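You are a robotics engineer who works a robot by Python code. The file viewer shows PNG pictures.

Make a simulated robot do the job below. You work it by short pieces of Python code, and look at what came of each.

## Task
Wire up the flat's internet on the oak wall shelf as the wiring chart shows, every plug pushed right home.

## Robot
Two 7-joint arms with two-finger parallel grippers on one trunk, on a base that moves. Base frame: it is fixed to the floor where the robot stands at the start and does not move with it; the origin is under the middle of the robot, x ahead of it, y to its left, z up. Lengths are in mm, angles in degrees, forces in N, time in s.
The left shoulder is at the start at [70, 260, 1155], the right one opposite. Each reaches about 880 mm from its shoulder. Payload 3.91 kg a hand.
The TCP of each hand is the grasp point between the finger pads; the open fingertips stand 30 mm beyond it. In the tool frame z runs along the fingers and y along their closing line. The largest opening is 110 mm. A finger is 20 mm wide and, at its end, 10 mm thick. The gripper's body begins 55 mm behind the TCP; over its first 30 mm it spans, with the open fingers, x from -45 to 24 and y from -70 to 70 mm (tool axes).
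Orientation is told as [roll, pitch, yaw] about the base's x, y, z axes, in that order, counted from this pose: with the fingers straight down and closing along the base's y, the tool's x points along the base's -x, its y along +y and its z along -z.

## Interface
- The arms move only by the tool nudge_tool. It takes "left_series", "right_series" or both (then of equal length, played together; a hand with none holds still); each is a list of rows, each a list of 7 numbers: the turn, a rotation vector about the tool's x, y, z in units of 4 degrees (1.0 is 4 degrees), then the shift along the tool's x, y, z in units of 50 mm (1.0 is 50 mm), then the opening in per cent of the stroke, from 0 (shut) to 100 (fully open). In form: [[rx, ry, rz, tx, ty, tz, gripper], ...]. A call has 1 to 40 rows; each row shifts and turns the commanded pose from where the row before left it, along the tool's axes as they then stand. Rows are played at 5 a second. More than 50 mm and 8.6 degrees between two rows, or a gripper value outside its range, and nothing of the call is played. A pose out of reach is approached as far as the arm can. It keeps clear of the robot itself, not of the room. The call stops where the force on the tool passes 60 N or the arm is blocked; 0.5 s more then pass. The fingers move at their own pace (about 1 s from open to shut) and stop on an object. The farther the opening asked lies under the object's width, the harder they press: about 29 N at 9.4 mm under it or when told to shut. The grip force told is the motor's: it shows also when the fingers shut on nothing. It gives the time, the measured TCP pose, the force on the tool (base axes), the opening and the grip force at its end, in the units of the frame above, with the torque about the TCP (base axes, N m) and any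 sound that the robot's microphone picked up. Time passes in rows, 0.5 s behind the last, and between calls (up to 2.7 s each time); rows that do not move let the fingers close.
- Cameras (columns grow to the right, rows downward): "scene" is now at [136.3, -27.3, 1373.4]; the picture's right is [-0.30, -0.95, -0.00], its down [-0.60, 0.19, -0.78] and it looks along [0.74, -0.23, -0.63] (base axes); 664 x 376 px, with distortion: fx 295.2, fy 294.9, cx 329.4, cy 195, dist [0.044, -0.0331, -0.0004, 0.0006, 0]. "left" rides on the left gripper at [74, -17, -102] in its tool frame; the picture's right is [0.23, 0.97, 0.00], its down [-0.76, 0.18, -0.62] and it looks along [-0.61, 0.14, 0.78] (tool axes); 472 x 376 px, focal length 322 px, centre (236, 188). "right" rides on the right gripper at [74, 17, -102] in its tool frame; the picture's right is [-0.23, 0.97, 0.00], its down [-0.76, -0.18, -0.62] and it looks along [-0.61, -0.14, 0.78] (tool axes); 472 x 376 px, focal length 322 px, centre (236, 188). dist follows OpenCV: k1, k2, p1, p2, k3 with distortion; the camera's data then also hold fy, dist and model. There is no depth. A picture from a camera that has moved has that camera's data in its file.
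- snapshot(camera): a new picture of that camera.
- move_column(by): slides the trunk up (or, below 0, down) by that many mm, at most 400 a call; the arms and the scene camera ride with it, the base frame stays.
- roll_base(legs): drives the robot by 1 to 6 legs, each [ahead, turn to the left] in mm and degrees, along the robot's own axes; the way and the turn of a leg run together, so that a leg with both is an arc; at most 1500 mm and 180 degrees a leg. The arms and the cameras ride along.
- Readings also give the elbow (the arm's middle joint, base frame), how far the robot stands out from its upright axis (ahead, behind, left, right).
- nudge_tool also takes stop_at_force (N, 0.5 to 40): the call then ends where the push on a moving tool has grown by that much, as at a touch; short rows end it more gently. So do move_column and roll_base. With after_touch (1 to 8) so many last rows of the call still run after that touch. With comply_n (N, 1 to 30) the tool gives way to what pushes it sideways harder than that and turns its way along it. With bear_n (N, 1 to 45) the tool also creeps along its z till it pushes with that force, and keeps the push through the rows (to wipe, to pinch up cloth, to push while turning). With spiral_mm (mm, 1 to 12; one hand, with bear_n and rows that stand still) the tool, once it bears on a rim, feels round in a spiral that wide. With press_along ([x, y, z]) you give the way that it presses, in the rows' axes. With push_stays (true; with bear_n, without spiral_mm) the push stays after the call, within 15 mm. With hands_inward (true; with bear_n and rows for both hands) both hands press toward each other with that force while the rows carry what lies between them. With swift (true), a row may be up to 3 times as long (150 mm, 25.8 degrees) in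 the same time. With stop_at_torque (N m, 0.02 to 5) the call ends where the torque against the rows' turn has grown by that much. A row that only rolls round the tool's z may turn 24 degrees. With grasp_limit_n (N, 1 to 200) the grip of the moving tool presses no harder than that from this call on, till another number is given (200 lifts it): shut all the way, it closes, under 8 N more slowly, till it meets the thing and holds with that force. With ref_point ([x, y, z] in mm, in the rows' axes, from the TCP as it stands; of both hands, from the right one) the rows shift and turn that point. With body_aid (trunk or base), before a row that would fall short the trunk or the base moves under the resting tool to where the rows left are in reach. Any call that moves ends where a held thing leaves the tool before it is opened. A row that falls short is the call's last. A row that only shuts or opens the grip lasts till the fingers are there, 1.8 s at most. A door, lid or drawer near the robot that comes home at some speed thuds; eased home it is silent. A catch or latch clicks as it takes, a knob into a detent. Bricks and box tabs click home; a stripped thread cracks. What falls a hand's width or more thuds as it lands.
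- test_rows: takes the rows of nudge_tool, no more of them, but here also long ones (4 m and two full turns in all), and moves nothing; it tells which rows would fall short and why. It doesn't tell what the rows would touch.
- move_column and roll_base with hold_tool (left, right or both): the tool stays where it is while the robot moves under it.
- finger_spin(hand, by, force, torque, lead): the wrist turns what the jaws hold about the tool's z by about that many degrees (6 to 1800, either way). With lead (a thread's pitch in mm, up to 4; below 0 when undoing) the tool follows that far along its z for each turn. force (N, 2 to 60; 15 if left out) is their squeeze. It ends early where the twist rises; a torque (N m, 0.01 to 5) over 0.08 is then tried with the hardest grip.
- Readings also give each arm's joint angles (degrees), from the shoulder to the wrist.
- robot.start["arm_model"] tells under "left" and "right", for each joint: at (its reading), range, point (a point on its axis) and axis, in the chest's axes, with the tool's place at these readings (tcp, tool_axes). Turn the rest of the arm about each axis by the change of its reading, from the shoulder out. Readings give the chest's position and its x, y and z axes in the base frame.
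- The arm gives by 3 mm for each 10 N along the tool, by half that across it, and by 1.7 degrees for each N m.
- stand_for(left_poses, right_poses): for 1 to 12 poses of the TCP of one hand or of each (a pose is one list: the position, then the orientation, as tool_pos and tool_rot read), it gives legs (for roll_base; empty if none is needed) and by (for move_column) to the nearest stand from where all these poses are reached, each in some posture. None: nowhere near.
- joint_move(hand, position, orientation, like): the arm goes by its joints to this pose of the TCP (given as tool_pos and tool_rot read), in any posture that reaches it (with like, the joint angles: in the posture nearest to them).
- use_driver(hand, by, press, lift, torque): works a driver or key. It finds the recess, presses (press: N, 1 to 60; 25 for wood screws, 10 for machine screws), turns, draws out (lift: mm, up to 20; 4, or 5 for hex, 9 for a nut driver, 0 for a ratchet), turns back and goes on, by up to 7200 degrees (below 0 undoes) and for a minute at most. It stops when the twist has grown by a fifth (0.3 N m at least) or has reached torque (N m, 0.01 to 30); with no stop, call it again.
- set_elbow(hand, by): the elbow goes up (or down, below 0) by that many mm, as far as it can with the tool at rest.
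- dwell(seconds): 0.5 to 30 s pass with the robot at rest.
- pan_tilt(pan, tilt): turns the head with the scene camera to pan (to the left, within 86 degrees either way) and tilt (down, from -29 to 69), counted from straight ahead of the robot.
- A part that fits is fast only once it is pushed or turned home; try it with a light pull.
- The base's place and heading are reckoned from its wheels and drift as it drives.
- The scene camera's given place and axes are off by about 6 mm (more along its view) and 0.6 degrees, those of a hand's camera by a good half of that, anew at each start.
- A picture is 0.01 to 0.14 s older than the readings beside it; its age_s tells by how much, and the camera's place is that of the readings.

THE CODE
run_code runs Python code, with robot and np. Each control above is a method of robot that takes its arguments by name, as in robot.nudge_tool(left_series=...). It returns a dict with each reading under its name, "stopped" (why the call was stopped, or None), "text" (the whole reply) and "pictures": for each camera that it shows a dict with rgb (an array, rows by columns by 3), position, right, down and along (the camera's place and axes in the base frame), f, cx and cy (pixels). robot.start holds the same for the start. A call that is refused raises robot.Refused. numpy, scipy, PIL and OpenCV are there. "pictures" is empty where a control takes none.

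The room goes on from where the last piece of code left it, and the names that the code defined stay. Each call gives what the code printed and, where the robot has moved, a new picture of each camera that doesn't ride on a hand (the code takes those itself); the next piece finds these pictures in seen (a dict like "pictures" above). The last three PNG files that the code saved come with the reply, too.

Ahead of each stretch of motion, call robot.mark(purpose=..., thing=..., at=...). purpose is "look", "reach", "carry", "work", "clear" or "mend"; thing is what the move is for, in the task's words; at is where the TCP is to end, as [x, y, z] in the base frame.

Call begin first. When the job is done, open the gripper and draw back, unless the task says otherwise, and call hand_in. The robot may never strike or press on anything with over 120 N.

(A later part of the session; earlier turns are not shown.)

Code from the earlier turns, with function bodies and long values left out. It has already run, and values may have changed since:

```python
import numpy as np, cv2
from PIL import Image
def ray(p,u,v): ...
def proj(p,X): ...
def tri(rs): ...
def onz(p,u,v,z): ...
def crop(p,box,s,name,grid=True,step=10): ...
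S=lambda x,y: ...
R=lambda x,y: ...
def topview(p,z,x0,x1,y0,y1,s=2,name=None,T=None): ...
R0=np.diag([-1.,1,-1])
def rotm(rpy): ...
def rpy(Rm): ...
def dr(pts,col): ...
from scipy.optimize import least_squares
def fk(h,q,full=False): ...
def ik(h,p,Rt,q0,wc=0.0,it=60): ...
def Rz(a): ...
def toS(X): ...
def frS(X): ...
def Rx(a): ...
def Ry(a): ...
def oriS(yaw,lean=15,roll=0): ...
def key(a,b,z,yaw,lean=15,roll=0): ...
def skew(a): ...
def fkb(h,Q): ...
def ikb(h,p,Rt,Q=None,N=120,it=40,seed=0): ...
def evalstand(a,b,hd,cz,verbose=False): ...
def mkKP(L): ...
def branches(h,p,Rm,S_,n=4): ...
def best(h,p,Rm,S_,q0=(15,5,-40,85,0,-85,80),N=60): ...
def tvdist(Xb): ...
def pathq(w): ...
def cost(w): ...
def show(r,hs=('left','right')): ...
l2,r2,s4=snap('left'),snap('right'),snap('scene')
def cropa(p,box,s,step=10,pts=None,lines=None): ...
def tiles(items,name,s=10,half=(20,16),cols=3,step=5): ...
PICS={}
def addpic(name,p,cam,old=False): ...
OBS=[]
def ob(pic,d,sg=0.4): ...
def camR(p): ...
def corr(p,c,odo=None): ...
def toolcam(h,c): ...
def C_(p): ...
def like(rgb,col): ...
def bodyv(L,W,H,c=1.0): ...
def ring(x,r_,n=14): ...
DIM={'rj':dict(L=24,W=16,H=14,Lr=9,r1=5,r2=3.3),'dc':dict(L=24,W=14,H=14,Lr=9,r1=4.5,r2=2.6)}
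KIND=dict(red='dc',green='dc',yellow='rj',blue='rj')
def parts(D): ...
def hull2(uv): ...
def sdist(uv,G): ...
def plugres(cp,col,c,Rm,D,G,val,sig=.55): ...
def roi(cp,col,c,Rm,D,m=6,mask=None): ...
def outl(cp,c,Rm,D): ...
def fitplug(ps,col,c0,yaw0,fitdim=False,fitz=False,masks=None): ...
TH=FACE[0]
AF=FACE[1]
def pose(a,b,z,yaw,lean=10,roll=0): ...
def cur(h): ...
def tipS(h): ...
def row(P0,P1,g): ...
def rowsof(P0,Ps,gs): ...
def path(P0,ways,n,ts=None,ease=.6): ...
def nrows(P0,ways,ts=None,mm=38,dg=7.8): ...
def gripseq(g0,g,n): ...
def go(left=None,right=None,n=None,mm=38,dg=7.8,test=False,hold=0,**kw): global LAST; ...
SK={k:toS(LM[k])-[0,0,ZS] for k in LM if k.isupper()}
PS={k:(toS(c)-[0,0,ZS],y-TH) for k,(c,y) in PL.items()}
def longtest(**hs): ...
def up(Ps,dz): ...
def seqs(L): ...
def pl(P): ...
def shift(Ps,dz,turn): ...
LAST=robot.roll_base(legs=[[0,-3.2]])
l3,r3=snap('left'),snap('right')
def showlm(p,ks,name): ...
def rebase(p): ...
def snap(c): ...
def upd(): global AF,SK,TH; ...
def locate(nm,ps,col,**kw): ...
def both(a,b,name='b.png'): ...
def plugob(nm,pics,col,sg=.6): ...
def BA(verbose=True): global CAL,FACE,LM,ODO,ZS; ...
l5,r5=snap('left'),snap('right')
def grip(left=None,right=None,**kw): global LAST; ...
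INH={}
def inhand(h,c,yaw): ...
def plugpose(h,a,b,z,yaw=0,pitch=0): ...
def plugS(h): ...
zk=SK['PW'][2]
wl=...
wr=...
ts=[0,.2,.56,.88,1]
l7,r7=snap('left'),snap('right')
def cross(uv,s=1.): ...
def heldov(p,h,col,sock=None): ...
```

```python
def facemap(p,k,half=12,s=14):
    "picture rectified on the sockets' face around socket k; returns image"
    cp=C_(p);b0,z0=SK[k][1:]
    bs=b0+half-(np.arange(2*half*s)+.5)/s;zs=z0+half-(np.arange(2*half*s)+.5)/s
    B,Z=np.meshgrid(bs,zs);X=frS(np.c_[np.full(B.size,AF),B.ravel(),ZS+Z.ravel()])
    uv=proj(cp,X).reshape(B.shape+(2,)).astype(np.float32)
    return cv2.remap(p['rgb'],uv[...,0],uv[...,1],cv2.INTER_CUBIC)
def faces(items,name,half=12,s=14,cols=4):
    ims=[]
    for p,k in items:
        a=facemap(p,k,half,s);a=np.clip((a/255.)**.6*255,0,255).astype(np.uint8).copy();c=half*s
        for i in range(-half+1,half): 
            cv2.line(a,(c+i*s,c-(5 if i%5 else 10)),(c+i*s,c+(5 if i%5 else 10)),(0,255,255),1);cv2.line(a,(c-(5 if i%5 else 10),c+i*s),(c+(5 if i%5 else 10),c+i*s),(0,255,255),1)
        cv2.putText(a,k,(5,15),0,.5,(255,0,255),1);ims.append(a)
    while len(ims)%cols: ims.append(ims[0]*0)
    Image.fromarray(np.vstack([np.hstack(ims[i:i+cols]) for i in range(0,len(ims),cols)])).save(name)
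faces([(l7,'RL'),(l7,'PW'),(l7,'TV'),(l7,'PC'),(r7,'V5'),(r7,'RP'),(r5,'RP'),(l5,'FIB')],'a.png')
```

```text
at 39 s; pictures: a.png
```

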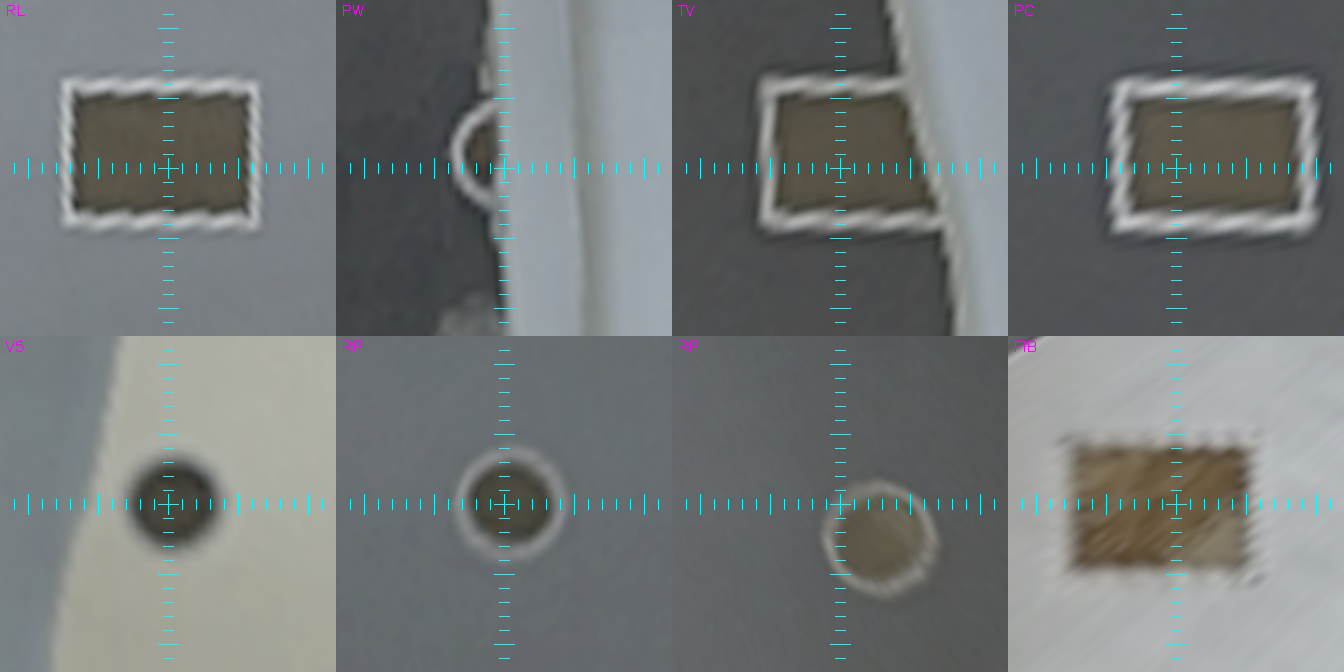

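```python
def faceob(name,p,d,sg=.4):
    if name not in PICS: addpic(name,p,p['cam'])
    for k,(db,dz) in d.items():
        uv=proj(C_(p),frS([AF,SK[k][1]+db,ZS+SK[k][2]+dz]))[0];OBS.append((name,k,uv[0],uv[1],sg))
faceob('l7',l7,dict(RL=(.46,1.1),PW=(-.2,1.05),TV=(-1.5,1.05),PC=(-2.7,.9)))
faceob('r7',r7,dict(V5=(-.5,0),RP=(-.5,.05)))
faceob('r5',r5,dict(RP=(-2.9,-2.4)),.6);faceob('l5',l5,dict(FIB=(1.1,-.3)),.6)
plugob('redL',['l5'],'red');plugob('redR',['r5'],'red')
BA()
faces([(l7,'RL'),(l7,'PW'),(l7,'TV'),(l7,'PC'),(r7,'V5'),(r7,'RP'),(r5,'RP'),(l5,'FIB')],'a.png')
```

```text
redL l5 [196.4 261.9 807.2] 89.7 0.16
redR r5 [ 195.8 -177.7  807.2] -90.1 0.15
cal {'left': array([ 0.01,  2.31, -0.58, -0.3 , -0.06,  0.21]), 'right': array([ 4.08, -1.11, -0.55, -0.07,  0.41,  0.11]), 'scene': array([ 0.01,  1.53,  7.47, -0.44, -0.21, -0.17])} odo [-2.66  0.58 -0.28] zs,face [801.09  -6.45 237.88] [0.64 0.09 0.36] scr [ 23.58 -63.49  24.84  45.31   9.85  29.59]
FIB [237.52 258.28 839.93] [0.43 0.51 0.55]
PC [238.17 116.74 839.75] [0.49 0.45 0.57]
PW [237.93   4.87 839.89] [0.49 0.38 0.58]
RL [238.06 -73.01 839.84] [0.48 0.36 0.56]
RP [ 237.54 -133.23  840.05] [0.37 0.31 0.52]
TV [237.92  60.78 839.81] [0.49 0.38 0.58]
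V12 [ 237.76 -214.42  839.8 ] [0.43 0.48 0.55]
V5 [ 237.84 -274.03  839.84] [0.56 0.58 0.57]
WAN [237.82 172.61 839.81] [0.56 0.48 0.58]
p_redL [196.48 262.41 806.81] [0.38 0.52 0.65]
p_redR [ 196.77 -177.91  806.91] [0.38 0.45 0.63]
rms 0.4810715285929675 [(('left', 'fing'), 2.2), (('l7', 'pose'), -2.0), (('r5', 'pose'), 1.9), (('left', 'fing'), 1.8), (('right', 'prior'), 1.6), (('left', 'fing'), 1.2), (('right', 'prior'), 1.2), (('r2', 'pose'), -1.1)]
at 39 s; pictures: a.png
```

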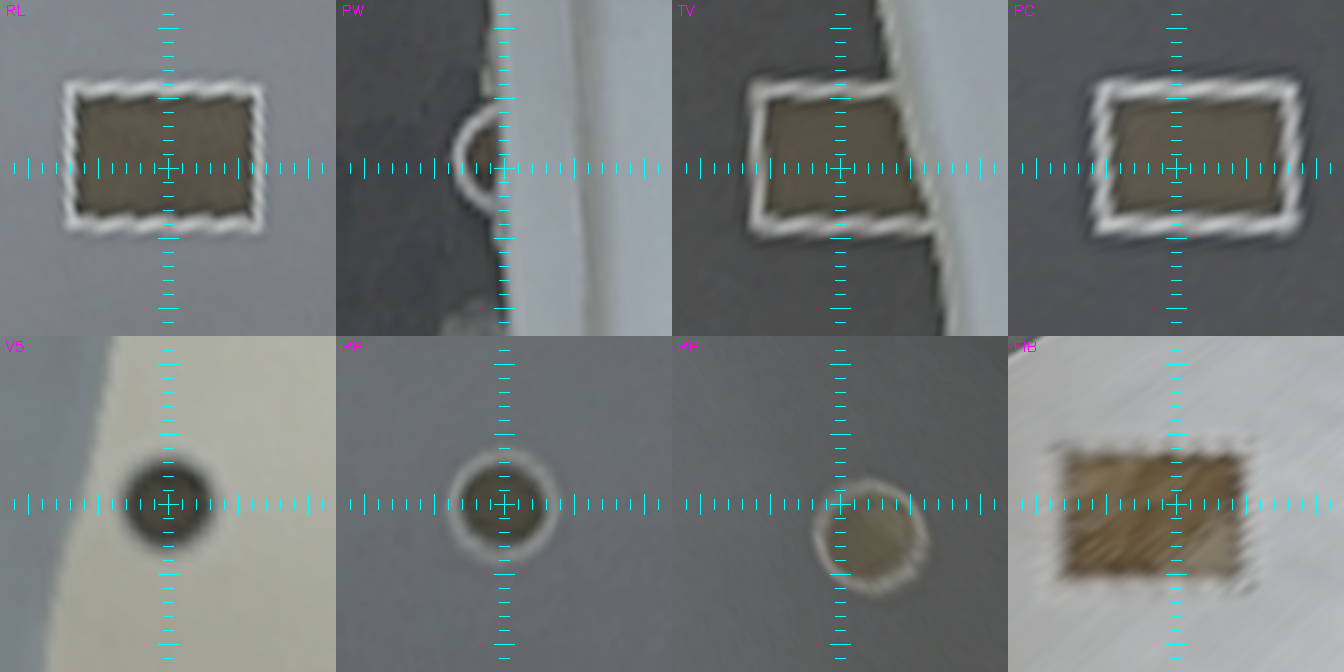

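```python
for k in DIM: DIM[k].update(r1=4.9,r2=2.0,Lr=16)
def fitheld(p,h,col,sp=1.0):
    tc=dict(toolcam(h,CAL[h]));tc['rgb']=p['rgb'];ct,lean=INH[h];D=DIM[KIND[col]]
    U,V=np.meshgrid(np.arange(472),np.arange(376));mask=(U>229.5) if h=='left' else (U<237.5)
    Rp=Ry(lean)@R0
    def un(x): return ct+Rp@np.array([x[0],x[1],x[2]]),Ry(lean+x[3])@R0,D
    x=np.zeros(4)
    for sig,m in ((1.5,10),(.6,5)):
        ro=roi(tc,col,*un(x),m=m,mask=mask&(V>(103 if h=='left' else 111)))
        o=least_squares(lambda x:np.r_[plugres(tc,col,*un(x),*ro,sig),x[2]/.5*1.5,x[3]/sp*1.5],x,loss='soft_l1',f_scale=.3);x=o.x
    c,Rm,_=un(x);print(h,'along,side,up,pitch',x.round(2).tolist())
    return x,c,(p,*proj(tc,c)[0],outl(tc,c,Rm,D))
its=[]
for h,p in (('left',l7),('right',r7)):
    x,c,it=fitheld(p,h,'red');its.append(it)
    INH[h][0]=INH[h][0]+(Ry(INH[h][1])@R0)[:,0]*x[0];print(INH[h],plugS(h))
tiles(its,'a.png',s=7,half=(45,48),cols=2,step=10)
print(SK['PW'],SK['V12'])
```

```text
left along,side,up,pitch [-1.23, -0.32, 0.09, -0.18]
[array([-0.4,  0. , 27.8]), np.float64(15.099857073029858)] [200.6   4.4  39.5]
right along,side,up,pitch [-3.36, 0.24, -0.06, 1.49]
[array([-0.4,  0. , 26.1]), np.float64(15.100802399214999)] [ 197.8 -214.4   39.5]
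[237.9   4.9  38.8] [ 237.8 -214.4   38.7]
at 39 s; pictures: a.png
```

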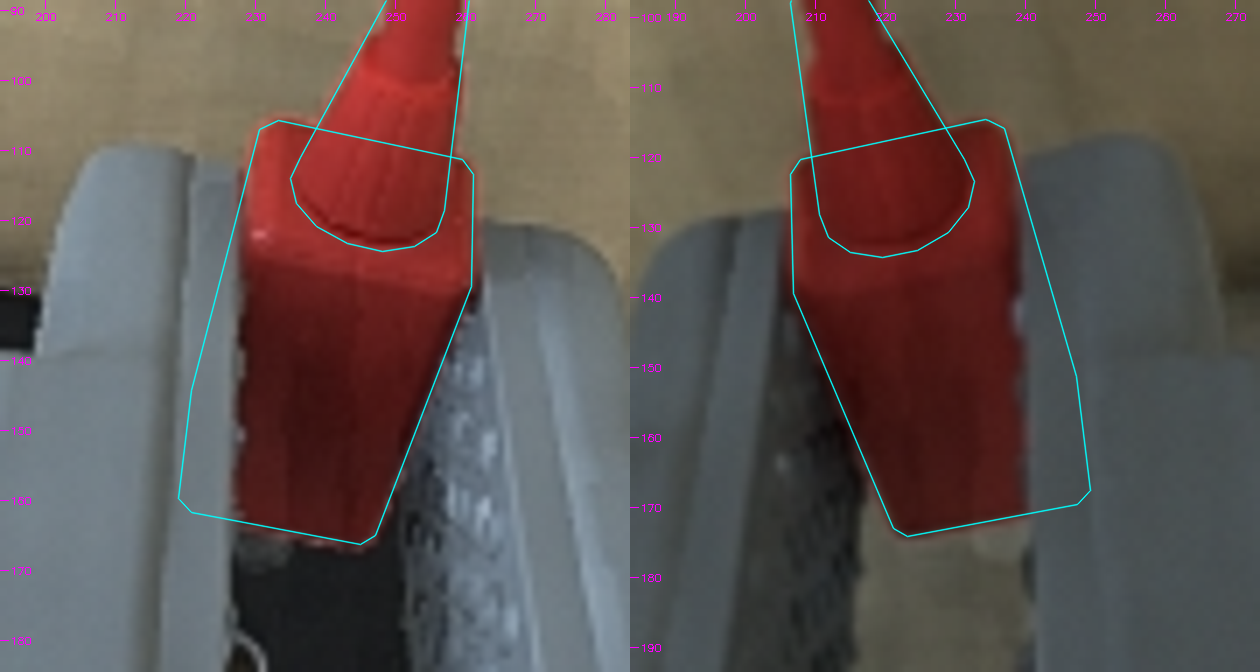

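```python
def Fs(h): return np.array(LAST[h+'_wrist_force'])@Rz(TH)
def feed(h,k,a0,a1,step=2.,db=0,dz=0,force=8,**kw):
    global LAST
    b,z=SK[k][1]+db,SK[k][2]+dz
    As=list(np.arange(a0,a1,step))+[a1]
    Ps=[plugpose(h,a,b,z) for a in As]
    LAST=robot.nudge_tool(**{h+'_series':rowsof(cur(h),Ps,[0]*len(Ps))},stop_at_force=force,**kw);show(LAST,[h])
    s_=plugS(h);print('  plug',s_,'gap body-face',round(AF-s_[0]-13.15,1),'off',s_[1:]-SK[k][1:],'F',Fs(h),'T',LAST[h+'_ft_torque'])
robot.mark(purpose="work",thing="red plug into ROUTER POWER",at=plugpose('left',AF-13.15,*SK['PW'][1:])[0].round().tolist())
feed('left','PW',208,AF-13.15+1.5,force=7)
l8=snap('left');tiles([(l8,236,160)],'a.png',s=7,half=(60,60),cols=1,step=10)
```

```text
t 40.6 stopped stopped in row 7 (left hand): the force on the tool changed by as much as was asked; the commanded pose now lies on the row's line, as far along as the tool got
  left [812.8, -235.0, 865.9] [0.0, -15.1, -6.6] F [0.4, 0.1, -0.4] w 13.3 29.6 q [31, -11, -56, 57, -24, -76, 88]
  > left joints allow a turn about the tool's z of: [250.0, 0.0]
  > stops so far: 1
  > stopped in row 7 (left hand): the force on the tool changed by as much as was asked; the commanded pose now lies on the row's line, as far along as the tool got
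  plug [214.    6.2  38.1] gap body-face 10.7 off [ 1.3 -0.7] F [ 0.4  0.1 -0.4] T [0.0, 0.0, -0.01]
at 41 s; pictures: scene, a.png
```

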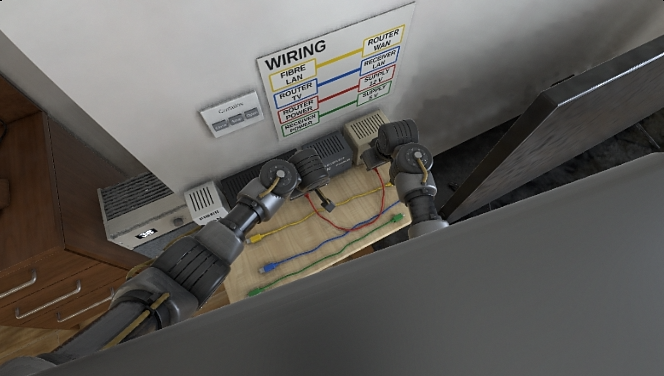

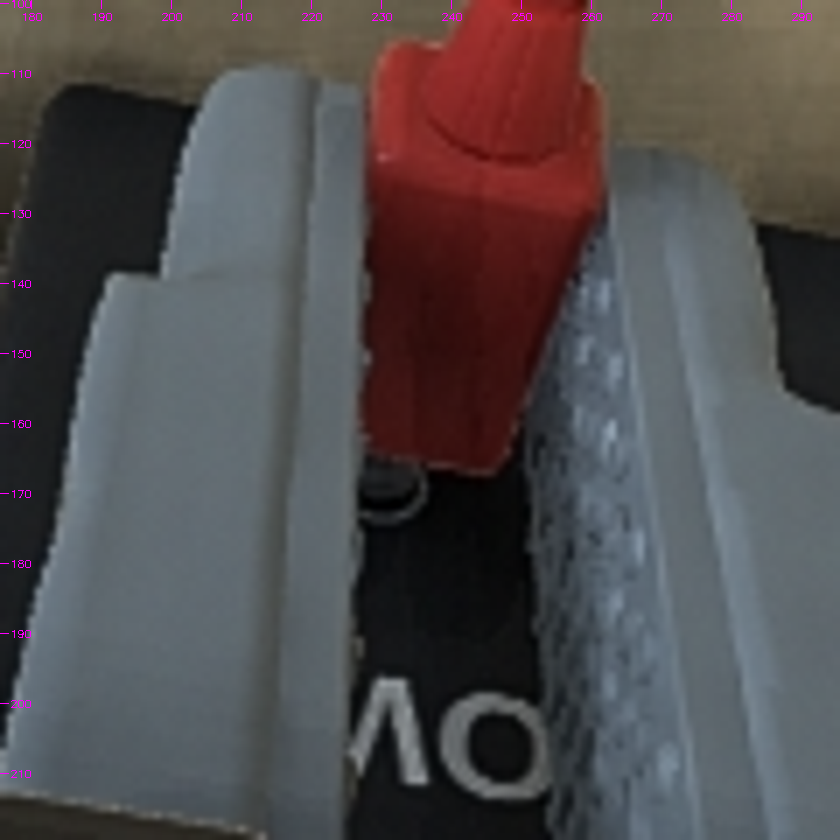

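```python
def shiftS(h,d,g=0,n=1,**kw):
    global LAST
    p,Rm=cur(h);t=Rm.T@(Rz(TH)@np.array(d,float))/50/n
    LAST=robot.nudge_tool(**{h+'_series':[[0,0,0,*map(float,t),g/110*100]]*n},**kw);show(LAST,[h]);rep(h)
def rep(h,k=None):
    s_=plugS(h);k=k or min(SK,key=lambda k:abs(SK[k][1]-s_[1]));print('  plug',s_,k,'gap body-face',round(AF-s_[0]-13.15,1),'off',s_[1:]-SK[k][1:],'F',Fs(h),'T',LAST[h+'_ft_torque'])
def seat(h,bear=16,sp=3,n=3):
    global LAST
    p,Rm=cur(h);d=Rm.T@Rz(TH)[:,0]
    LAST=robot.nudge_tool(**{h+'_series':[[0,0,0,0,0,0,0]]*n},bear_n=bear,spiral_mm=sp,press_along=d.tolist());show(LAST,[h]);rep(h)
shiftS('left',[0.3,-0.9,0.7])
seat('left')
l8=snap('left');tiles([(l8,236,160)],'a.png',s=7,half=(60,60),cols=1,step=10)
```

```text
t 40.8 stopped None
  left [812.7, -235.1, 865.9] [0.1, -15.2, -6.6] F [0.6, 1.1, 0.2] w 13.3 29.2 q [31, -11, -56, 57, -24, -76, 88]
  > left joints allow a turn about the tool's z of: [250.0, 0.0]
  > stops so far: 1
  plug [214.    6.1  38.1] PW gap body-face 10.7 off [ 1.3 -0.7] F [0.5 1.2 0.2] T [0.03, -0.03, 0.06]
t 44.3 stopped stopped in row 3 (left hand): it sank and bears again, or is held from two sides; the commanded pose is now the measured one
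  left [823.6, -237.7, 868.5] [0.8, -12.3, -6.9] F [-2.4, 2.6, 2.7] w 13.3 29.1 q [32, -14, -52, 52, -26, -76, 85]
  > left joints allow a turn about the tool's z of: [340.0, 0.0]
  > the left tool went since the first touch: [7.6, -1.0, 1.3]
  > heard: snap
  > stops so far: 1
  > stopped in row 3 (left hand): it sank and bears again, or is held from two sides; the commanded pose is now the measured one
  plug [223.8   5.1  40.4] PW gap body-face 1.0 off [0.2 1.6] F [-2.7  2.3  2.7] T [0.07, -0.05, 0.1]
at 44 s; pictures: scene, a.png
```

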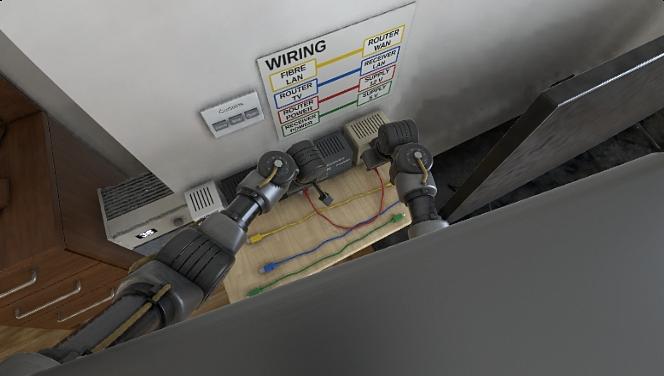

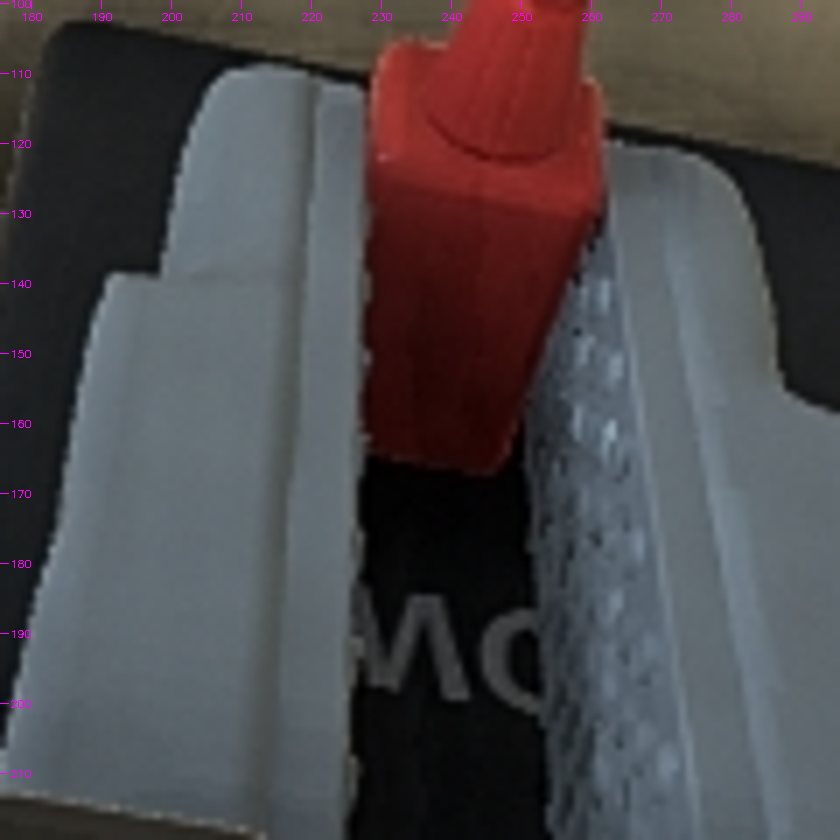

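```python
def tug(h,d,hold=3):
    global LAST
    p,Rm=cur(h);t=Rm.T@(Rz(TH)@np.array(d,float))/50/2
    LAST=robot.nudge_tool(**{h+'_series':[[0,0,0,*map(float,t),0]]*2+[[0]*7]*hold});show(LAST,[h]);rep(h)
tug('left',[-1.3,0,0])
```

```text
t 45.4 stopped None
  left [823.5, -237.6, 868.4] [0.7, -12.5, -7.1] F [-0.1, 1.4, 2.7] w 13.3 28.7 q [32, -13, -52, 52, -26, -75, 85]
  > left joints allow a turn about the tool's z of: [340.0, 0.0]
  > stops so far: 1
  plug [223.8   5.1  40.3] PW gap body-face 1.0 off [0.2 1.5] F [-0.3  1.4  2.7] T [0.02, -0.09, 0.03]
at 45 s; pictures: scene
```

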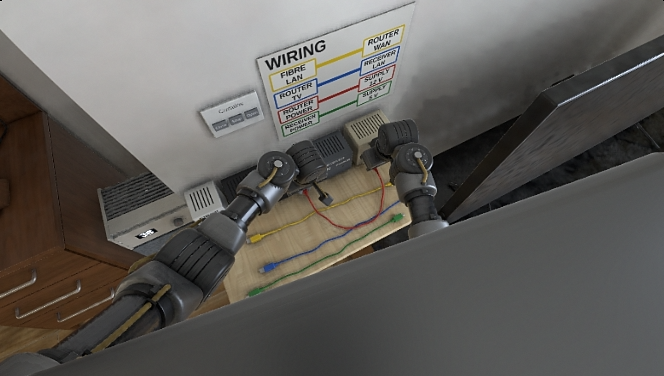

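```python
tug('left',[-2.0,0,0])
```

```text
t 46.5 stopped None
  left [823.4, -237.5, 868.3] [0.8, -12.7, -6.8] F [4.0, 0.3, 2.8] w 13.3 29.2 q [32, -13, -52, 53, -26, -75, 85]
  > left joints allow a turn about the tool's z of: [340.0, 0.0]
  > stops so far: 1
  plug [223.7   5.3  40.2] PW gap body-face 1.0 off [0.4 1.4] F [3.9 0.7 2.8] T [-0.05, -0.21, 0.04]
at 47 s; pictures: scene
```

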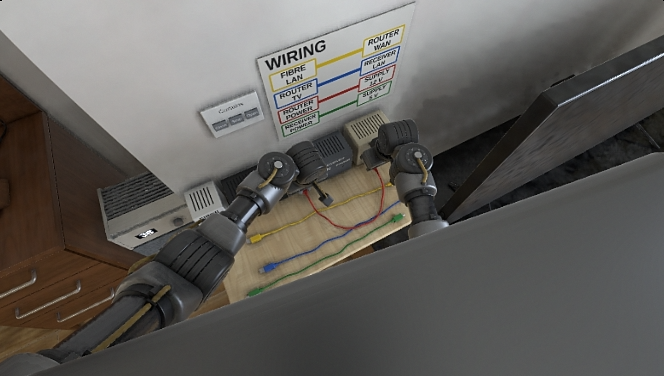

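```python
for nm,ps,col in [('yelL',[l2,l3],'yellow'),('bluL',[l2,l3],'blue'),('yelR',[r2,r3],'yellow'),('bluR',[r2,r3],'blue'),('grnR',[r3],'green')]: locate(nm,ps,col)
def over(nm,z,lean,back=0.5,da=0):
    c,y=PS[nm];d=Rz(y)[:,0];return pose(c[0]-back*d[0]+da,c[1]-back*d[1],z,y,lean)
def run(test=False,**kw):
    "left/right: list of (pose, opening)"
    global LAST
    hs=[h for h in ('left','right') if h in kw];seq={h:kw.pop(h) for h in hs};n=max(len(s_) for s_ in seq.values());args={}
    for h in hs:
        s_=seq[h]+[seq[h][-1]]*(n-len(seq[h]));args[h+'_series']=rowsof(cur(h),[x[0] for x in s_],[x[1] for x in s_])
    if test: print(n,robot.test_rows(**args)['text']);return
    LAST=robot.nudge_tool(**args,**kw);show(LAST,hs)
    for h in hs: print('  tip',h,tipS(h),'err',(cur(h)[0]-seq[h][-1][0][0])@Rz(TH))
def seg(P0,ways,g,n=None,ts=None,mm=38,dg=8.0):
    n=n or nrows(P0,ways,ts,mm,dg);return list(zip(path(P0,ways,n,ts),gripseq(None,g,n)))
def release(h,ways,g=32,**kw):
    P0=cur(h);return [(P0,g)]*2+seg(P0,ways,g,**kw)
t_=tipS('left')
sl=release('left',[pose(t_[0]-12,t_[1]+2,t_[2]+35,0,13),pose(140,110,85,40,10),over('bluL',40,8)])
sr=seg(cur('right'),[plugpose('right',AF-13.15-12,SK['V12'][1]-.2,SK['V12'][2]+.3)],0,n=5)
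run(left=sl,right=sr,test=True)
```

```text
yelL [160.9 185.7   6.2] 85.9 0.152 
bluL [ 69.7 184.    6.2] 90.3 0.197 
yelR [ 132.7 -253.     6.2] -93.4 0.147 
bluR [  73.9 -256.6    6.2] -89.3 0.16 
grnR [  30.3 -200.     6.2] -89.2 0.126 
23 left hand would fall short: row 10, 11, 12, 13, 14, 15 (row 10: the arm would meet the robot's body; short by 22.0 mm and 7.0 degrees; another posture of the arm reaches the last pose; with body_aid the robot looks for a place from which the rows are in reach)
at 47 s; pictures: scene
```

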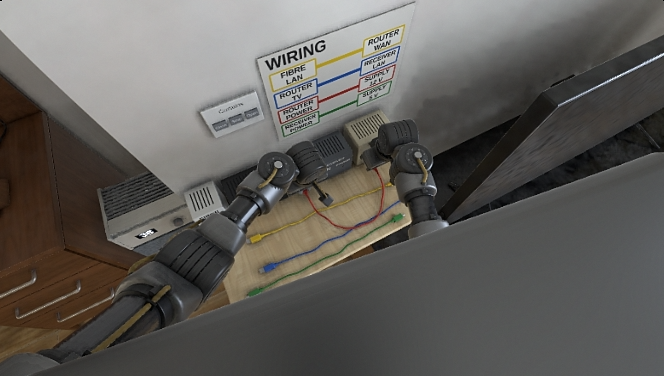

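```python
sl=release('left',[pose(t_[0]-6,t_[1]+3,t_[2]+22,0,13),pose(185,110,68,8,12),pose(125,184,56,48,9),over('bluL',40,8)])
run(left=sl,right=sr,test=True)
print(np.array([toS(p+30*Rm[:,2])-[0,0,ZS] for (p,Rm),g in sl]))
```

```text
24 every row is in reach
[[223.8   5.3  37.9]
 [223.8   5.3  37.9]
 [221.2   5.9  50. ]
 [217.8   8.3  60. ]
 [213.6  15.6  62.4]
 [208.2  31.6  64.6]
 [201.8  55.1  66.4]
 [194.6  82.2  67.5]
 [186.8 106.   68. ]
 [178.5 122.7  67.7]
 [168.8 139.5  66.4]
 [158.3 155.3  64.4]
 [147.5 168.8  61.8]
 [136.9 178.6  59.1]
 [127.3 183.6  56.6]
 [118.6 184.5  54.4]
 [110.4 184.9  52.1]
 [102.5 185.1  49.9]
 [ 95.2 185.1  47.8]
 [ 88.4 184.9  45.8]
 [ 82.4 184.7  44. ]
 [ 77.2 184.3  42.4]
 [ 72.9 183.9  41. ]
 [ 69.7 183.5  40. ]]
at 47 s; pictures: scene
```

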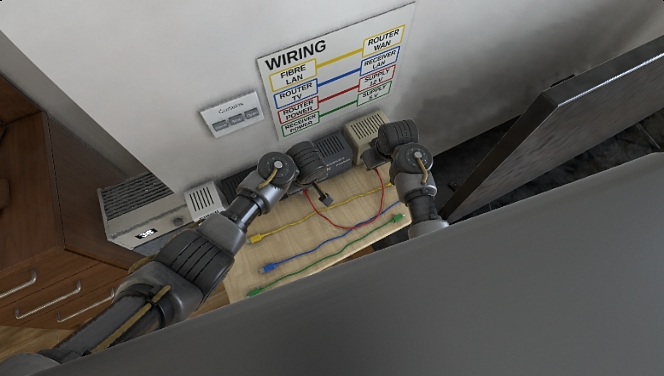

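```python
robot.mark(purpose="clear",thing="red plug in ROUTER POWER, on to the blue cable's plug",at=sl[-1][0][0].round().tolist())
run(left=sl,right=sr);rep('right')
l9,r9=snap('left'),snap('right');both(l9,r9)
faces([(r9,'V5'),(r9,'V12'),(r9,'RP')],'a.png',cols=3)
```

```text
t 52.1 stopped None
  left [695.6, -45.4, 869.2] [0.7, -7.9, 83.4] F [0.0, -0.6, 0.2] w 31.8 0.0 q [2, 4, -43, 99, -2, -104, 143]
  right [786.6, -454.1, 865.0] [0.3, -15.2, -6.2] F [0.6, 0.8, -0.6] w 13.6 28.8 q [9, -2, 13, 85, -9, -80, -12]
  > left joints allow a turn about the tool's z of: [140.0, -70.0]
  > right joints allow a turn about the tool's z of: [90.0, -310.0]
  > stops so far: 1
  tip left [ 68.3 185.6  38.4] err [-1.   2.1 -1.6]
  tip right [ 212.8 -214.3   35. ] err [-0.5  0.2 -0.2]
  plug [ 212.2 -214.3   38.8] V12 gap body-face 12.5 off [0.1 0.1] F [ 0.5  0.9 -0.6] T [-0.01, -0.02, 0.01]
at 52 s; pictures: scene, b.png, a.png
```

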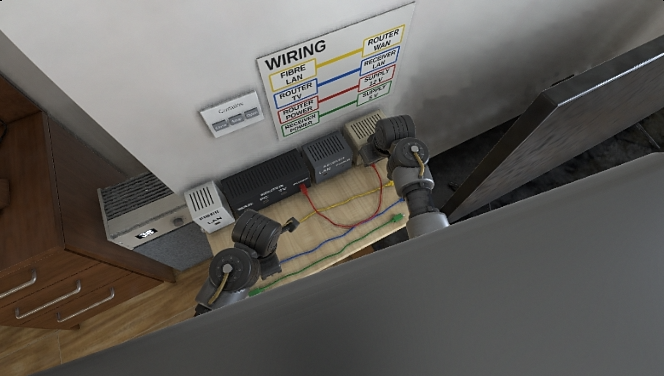

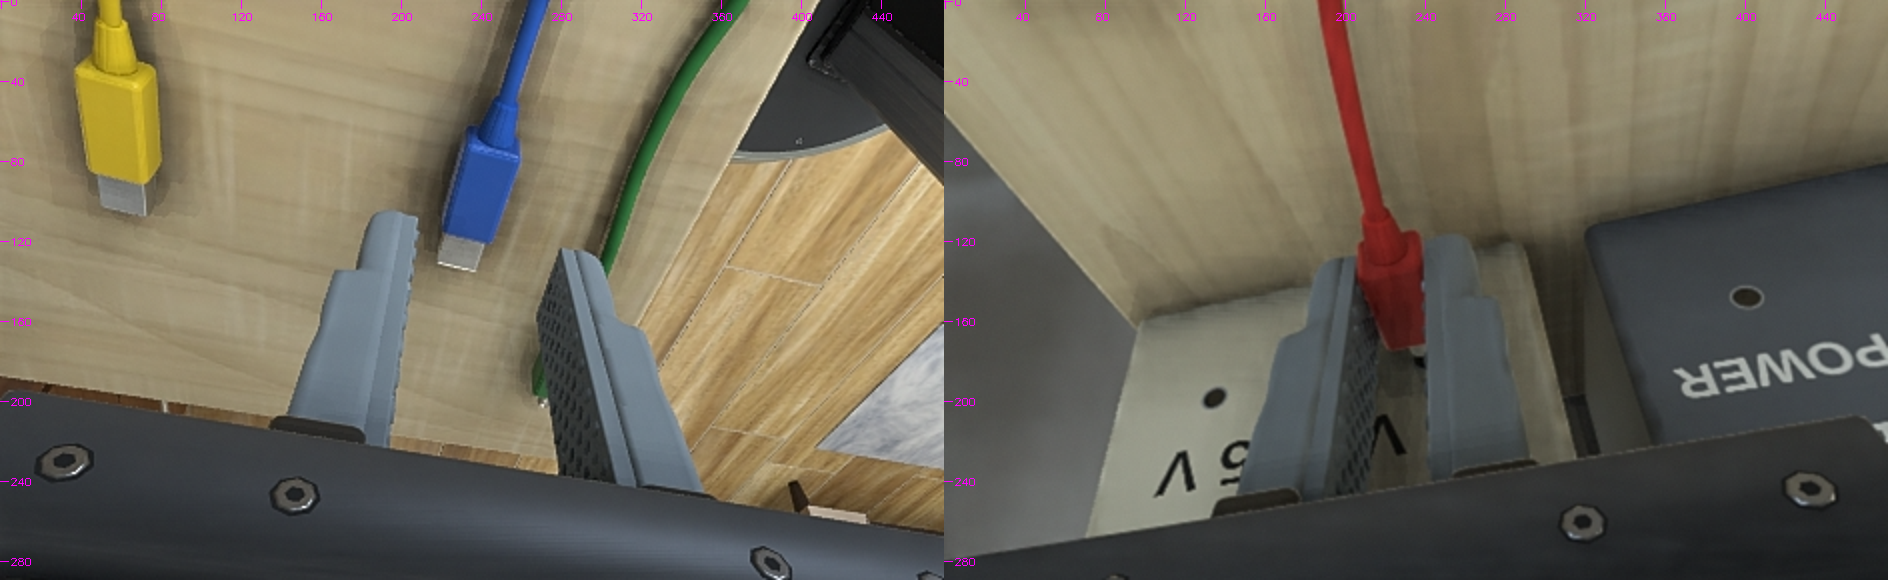

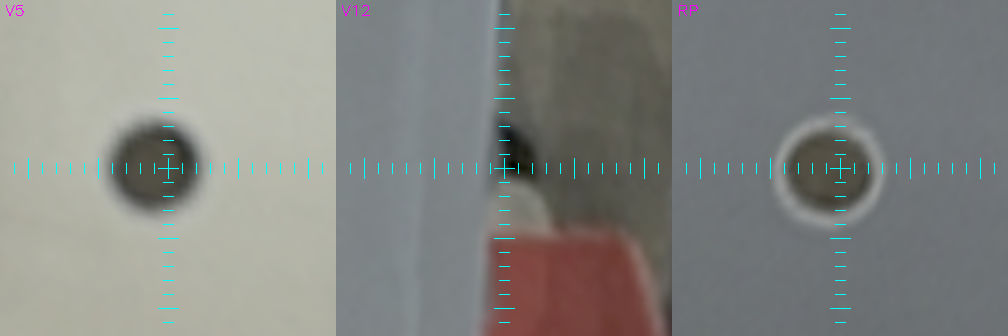

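```python
def push(h,db=0,dz=0,force=15,end=-9,step=1.6):
    global LAST
    p,Rm=cur(h);T=lambda d:[0,0,0,*map(float,Rm.T@(Rz(TH)@np.array(d,float))/50),0]
    gap=AF-plugS(h)[0]-13.15;n=int(np.ceil((gap-end)/step))
    rows=[T([0,db,dz])]+[T([(gap-end)/n,0,0])]*n
    LAST=robot.nudge_tool(**{h+'_series':rows},stop_at_force=force);show(LAST,[h]);rep(h)
robot.mark(purpose="work",thing="red plug into SUPPLY 12 V",at=plugpose('right',AF-13.15,*SK['V12'][1:])[0].round().tolist())
push('right',.45,.4)
r10=snap('right');tiles([(r10,226,165)],'a.png',s=7,half=(60,60),cols=1,step=10)
```

```text
t 55.4 stopped stopped in row 14 (right hand): the force on the tool changed by as much as was asked; the commanded pose now lies on the row's line, as far along as the tool got
  right [799.0, -456.1, 866.5] [-0.2, -14.4, -6.5] F [-4.2, -2.0, 1.7] w 13.6 28.8 q [11, -1, 11, 83, -8, -80, -10]
  > right joints allow a turn about the tool's z of: [90.0, -310.0]
  > heard: snap
  > stops so far: 1
  > stopped in row 14 (right hand): the force on the tool changed by as much as was asked; the commanded pose now lies on the row's line, as far along as the tool got
  plug [ 224.4 -215.1   40.2] V12 gap body-face 0.3 off [-0.7  1.5] F [-3.9 -2.5  1.7] T [-0.06, 0.12, 0.02]
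at 55 s; pictures: scene, a.png
```

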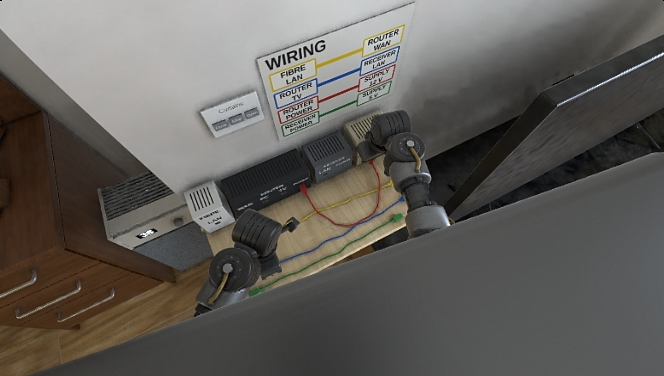

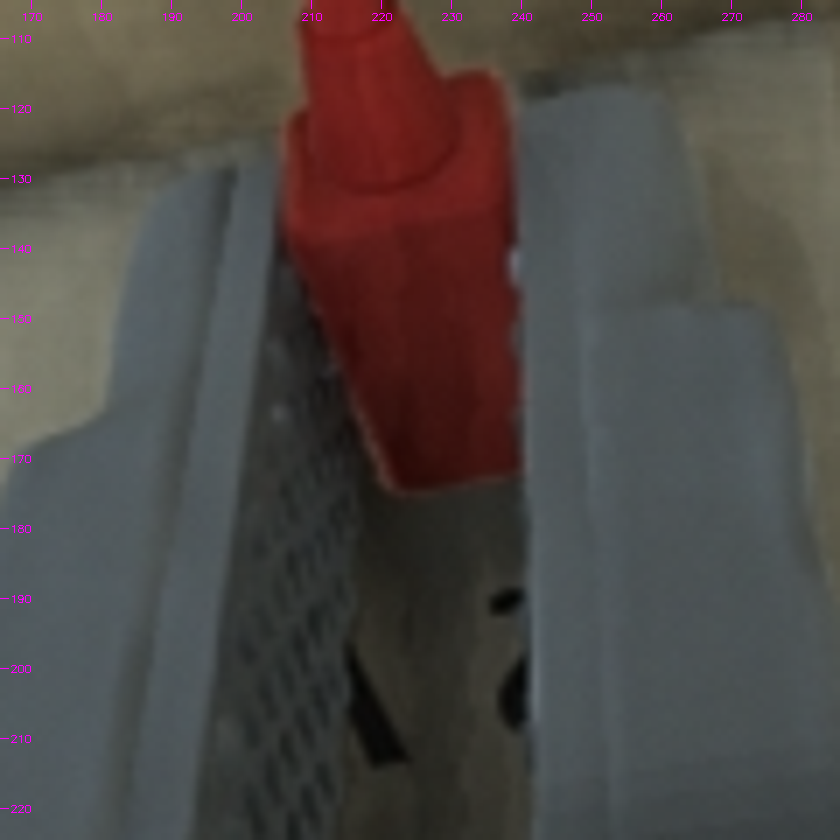

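```python
t_=tipS('right')
sr=release('right',[pose(t_[0]-6,t_[1]-1,t_[2]+24,0,14),pose(160,-245,68,-40,14),over('bluR',40,14)])
robot.mark(purpose="clear",thing="red plug in SUPPLY 12 V, on to the blue cable's plug",at=sr[-1][0][0].round().tolist())
run(right=sr,test=True)
run(right=sr+[sr[-1]])
l11,r11,s11=snap('left'),snap('right'),snap('scene');both(l11,r11)
tiles(locate('bluL',[l11],'blue')+locate('bluR',[r11],'blue')+locate('yelL',[l11],'yellow'),'a.png',s=5,half=(45,55),cols=3,step=10)
def shelfview(p,name='c.png',z=4):
    a=topview(C_(p),ZS+z,-20,260,-330,330,2,None,T=lambda X:frS(X));Image.fromarray(a).save(name)
shelfview(s11)
```

```text
22 every row is in reach
t 61.6 stopped None
  right [652.4, -472.3, 866.2] [0.8, -14.0, -96.0] F [0.1, -0.3, 0.5] w 31.8 0.0 q [-1, 19, -22, 99, 39, -95, 65]
  > right joints allow a turn about the tool's z of: [130.0, -310.0]
  > stops so far: 1
  tip right [  74.1 -254.8   36. ] err [-0.2  1.2 -4. ]
bluL [ 69.  182.8   6.2] 88.0 0.139 
bluR [  73.2 -256.9    6.2] -87.5 0.149 
yelL [159.9 185.2   6.2] 86.0 0.079
at 62 s; pictures: scene, b.png, a.png, c.png
```

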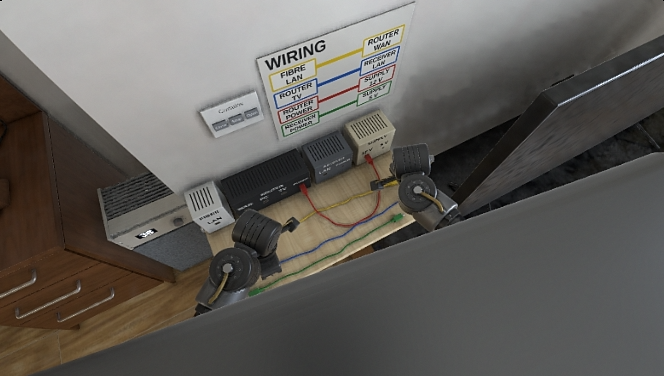

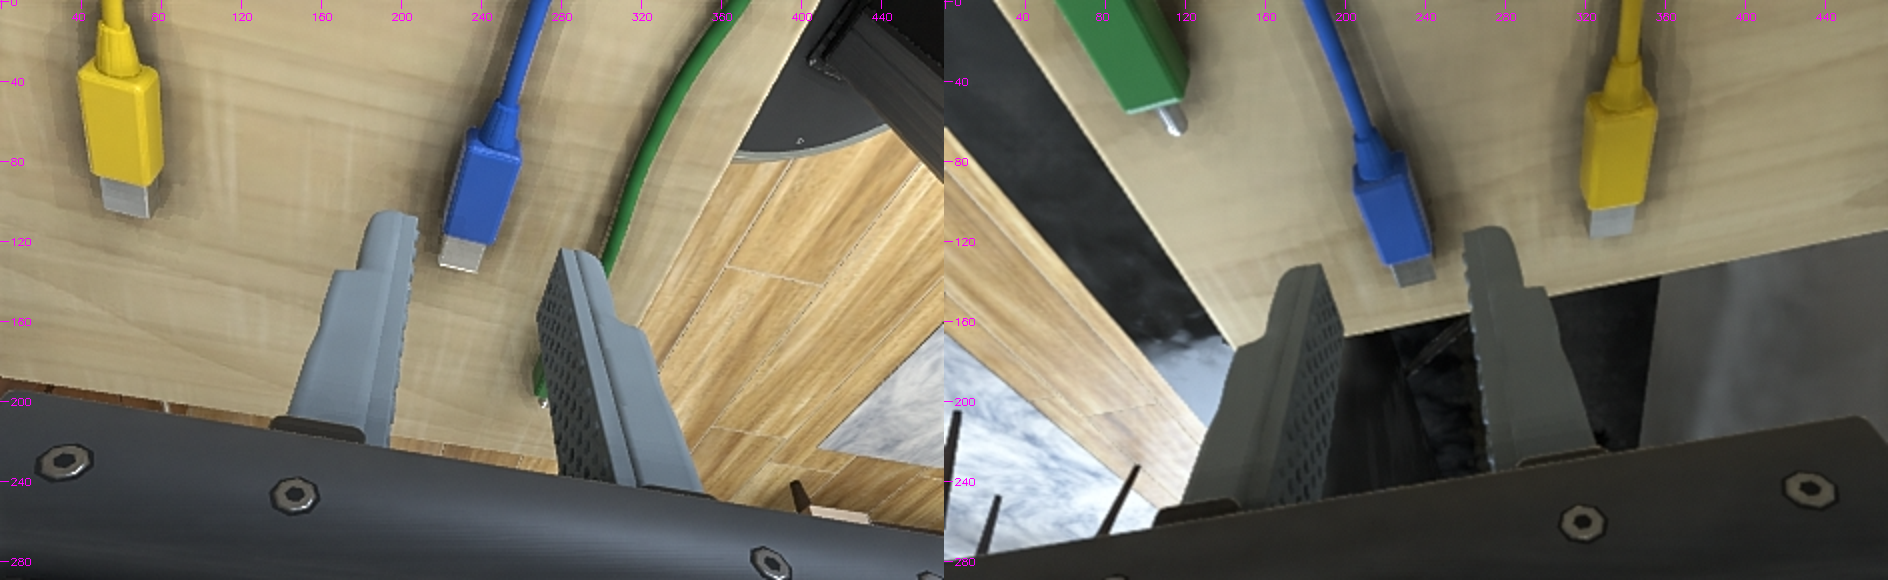

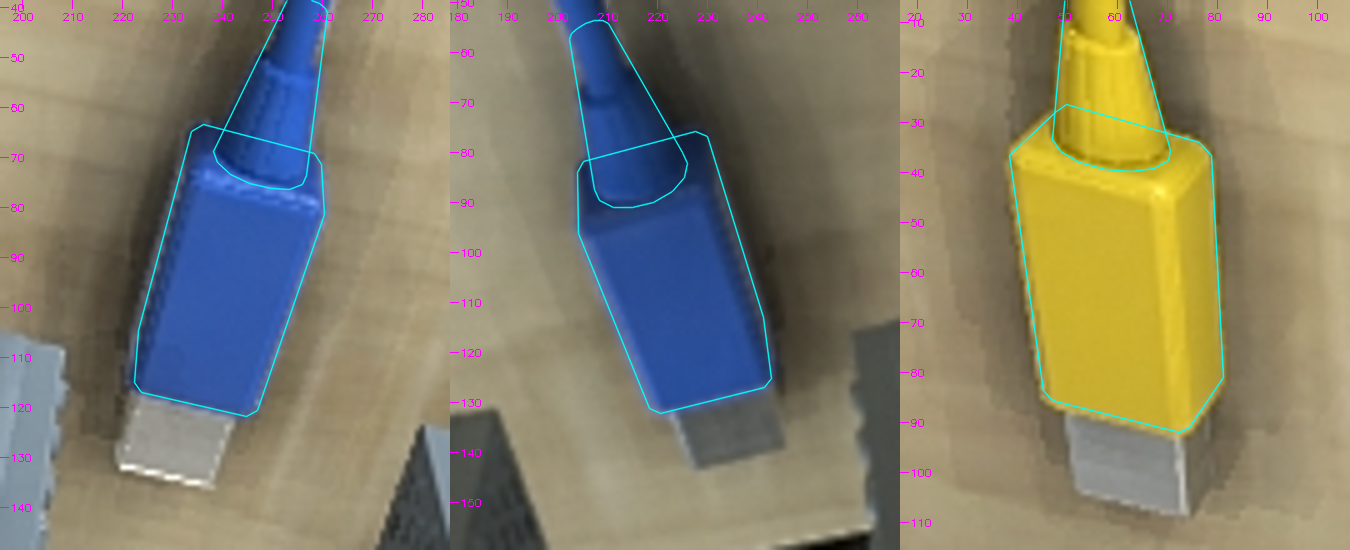

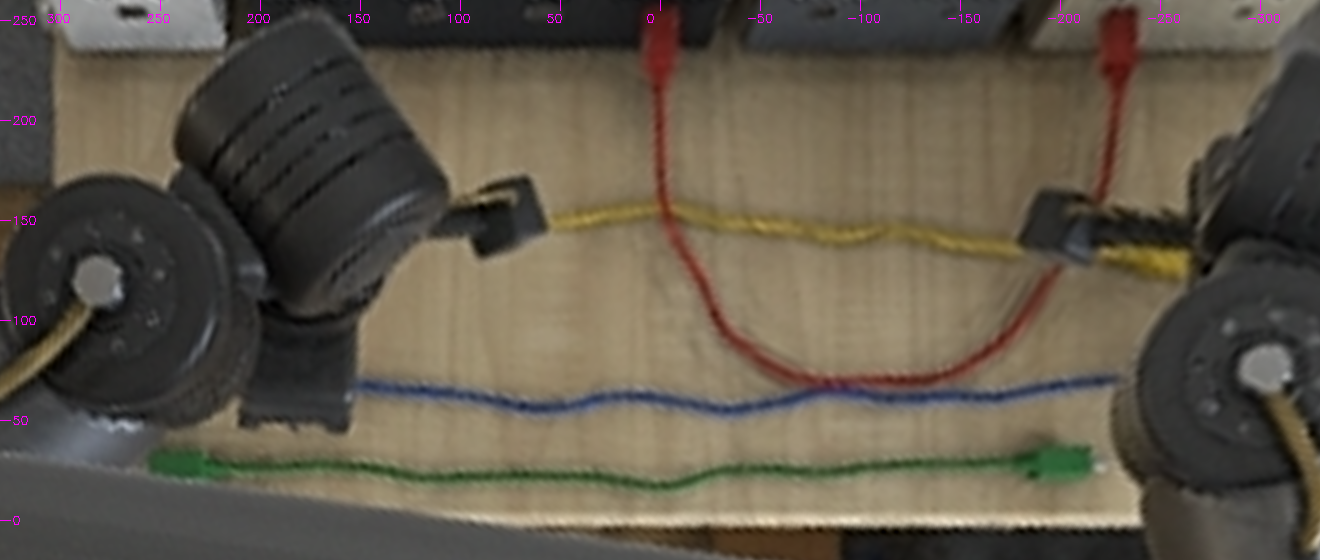

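```python
gl=over('bluL',2.6,12,back=1.0);gr=over('bluR',2.9,14,back=1.0)
robot.mark(purpose="reach",thing="blue cable's plugs",at=gl[0].round().tolist())
sl=seg(cur('left'),[gl],30,n=5);sr=seg(cur('right'),[gr],30,n=5)
run(left=sl,right=sr,test=True)
run(left=sl,right=sr,stop_at_force=8)
l12,r12=snap('left'),snap('right');both(l12,r12)
```

```text
5 every row is in reach
t 63.5 stopped None
  left [696.2, -50.3, 832.0] [-0.1, -12.0, 81.6] F [-0.4, 0.1, -0.4] w 29.9 0.1 q [6, 4, -49, 89, -2, -100, 147]
  right [652.4, -474.2, 832.5] [0.2, -13.7, -93.7] F [-0.3, 0.1, 0.8] w 29.9 0.1 q [-2, 13, -16, 93, 37, -88, 59]
  > left joints allow a turn about the tool's z of: [170.0, -80.0]
  > right joints allow a turn about the tool's z of: [170.0, -360.0]
  > stops so far: 1
  tip left [ 70.1 182.9   1.6] err [ 1.1  1.1 -1. ]
  tip right [  74.3 -256.6    2.3] err [ 1.1 -0.8 -0.6]
at 64 s; pictures: scene, b.png
```

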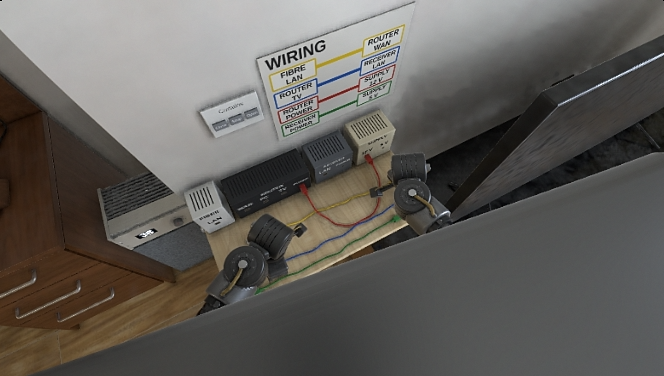

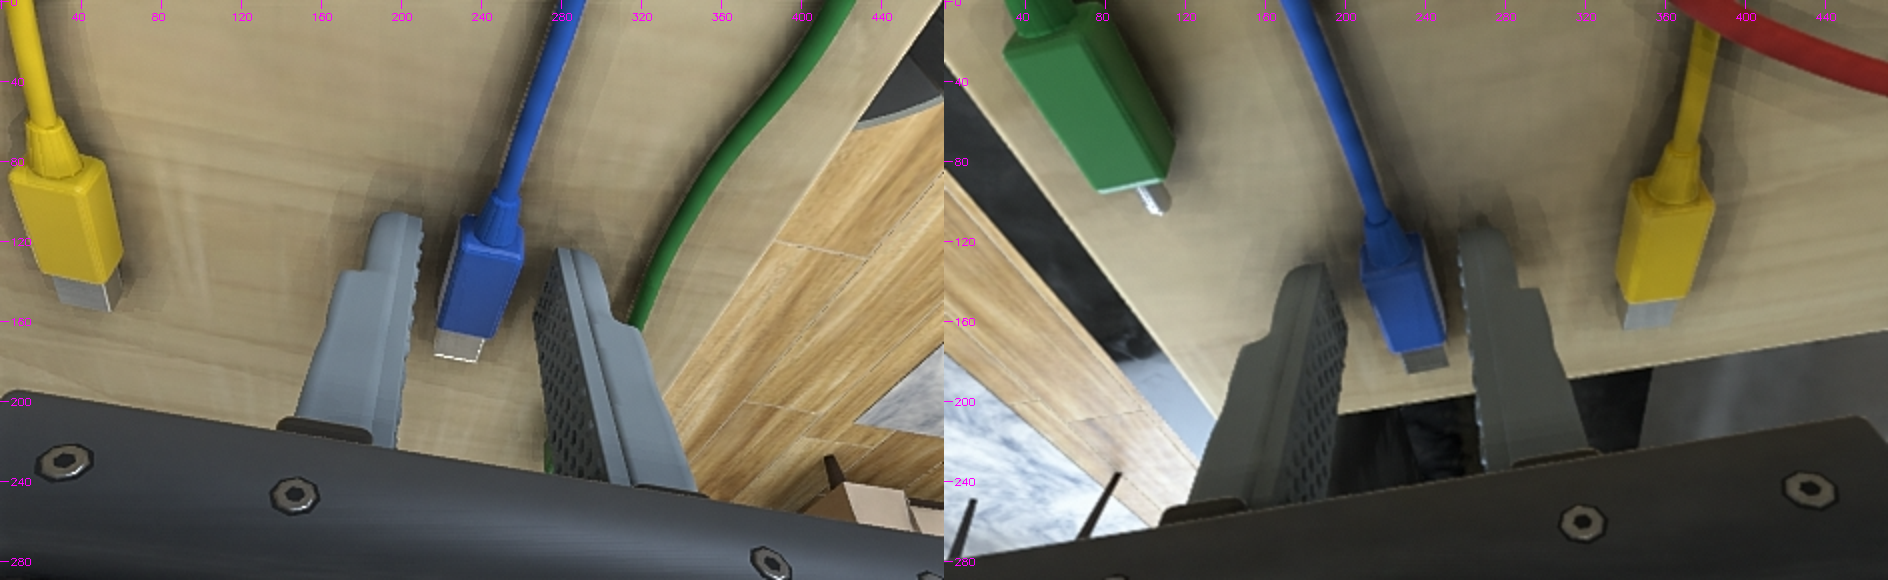

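```python
z12={h:tipS(h)[2] for h in ('left','right')}
grip(left=[18,0,0],right=[18,0,0])
l13,r13=snap('left'),snap('right')
def settle_inhand(h,p,col):
    t_=tipS(h);Rm=cur(h)[1];d=-Rm[:,0];yaw=np.degrees(np.arctan2(d[1],d[0]))
    zt=(t_[2]+z12[h])/2
    inhand(h,frS([t_[0],t_[1],ZS+6.2+t_[2]-zt]),yaw)
    x,c,it=fitheld(p,h,col);INH[h][0]=INH[h][0]+(Ry(INH[h][1])@R0)[:,0]*x[0];print(INH[h]);return it
tiles([settle_inhand('left',l13,'blue'),settle_inhand('right',r13,'blue')],'a.png',s=7,half=(45,52),cols=2,step=10)
```

```text
t 64.5 stopped None
  left [696.3, -50.5, 831.8] [-0.1, -12.1, 81.6] F [-1.3, 0.1, 0.7] w 13.9 28.9 q [6, 4, -49, 89, -2, -100, 147]
  right [652.7, -474.7, 832.5] [0.1, -13.9, -93.8] F [0.1, 0.5, 0.5] w 14.1 28.7 q [-2, 14, -16, 93, 37, -88, 60]
  > left joints allow a turn about the tool's z of: [170.0, -80.0]
  > right joints allow a turn about the tool's z of: [170.0, -360.0]
  > stops so far: 1
  tip left [ 70.2 182.7   1.4]
  tip right [  74.6 -257.1    2.3]
left in hand [-1.   0.  25.4] 12.1
left along,side,up,pitch [-0.84, -0.29, 0.02, 0.14]
[array([-0.2,  0. , 25.2]), np.float64(12.099982113736793)]
right in hand [-0.9  0.  26.2] 13.9
right along,side,up,pitch [-0.22, 0.22, 0.72, -0.31]
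[array([-0.7,  0. , 26.1]), np.float64(13.899979650047229)]
at 64 s; pictures: scene, a.png
```

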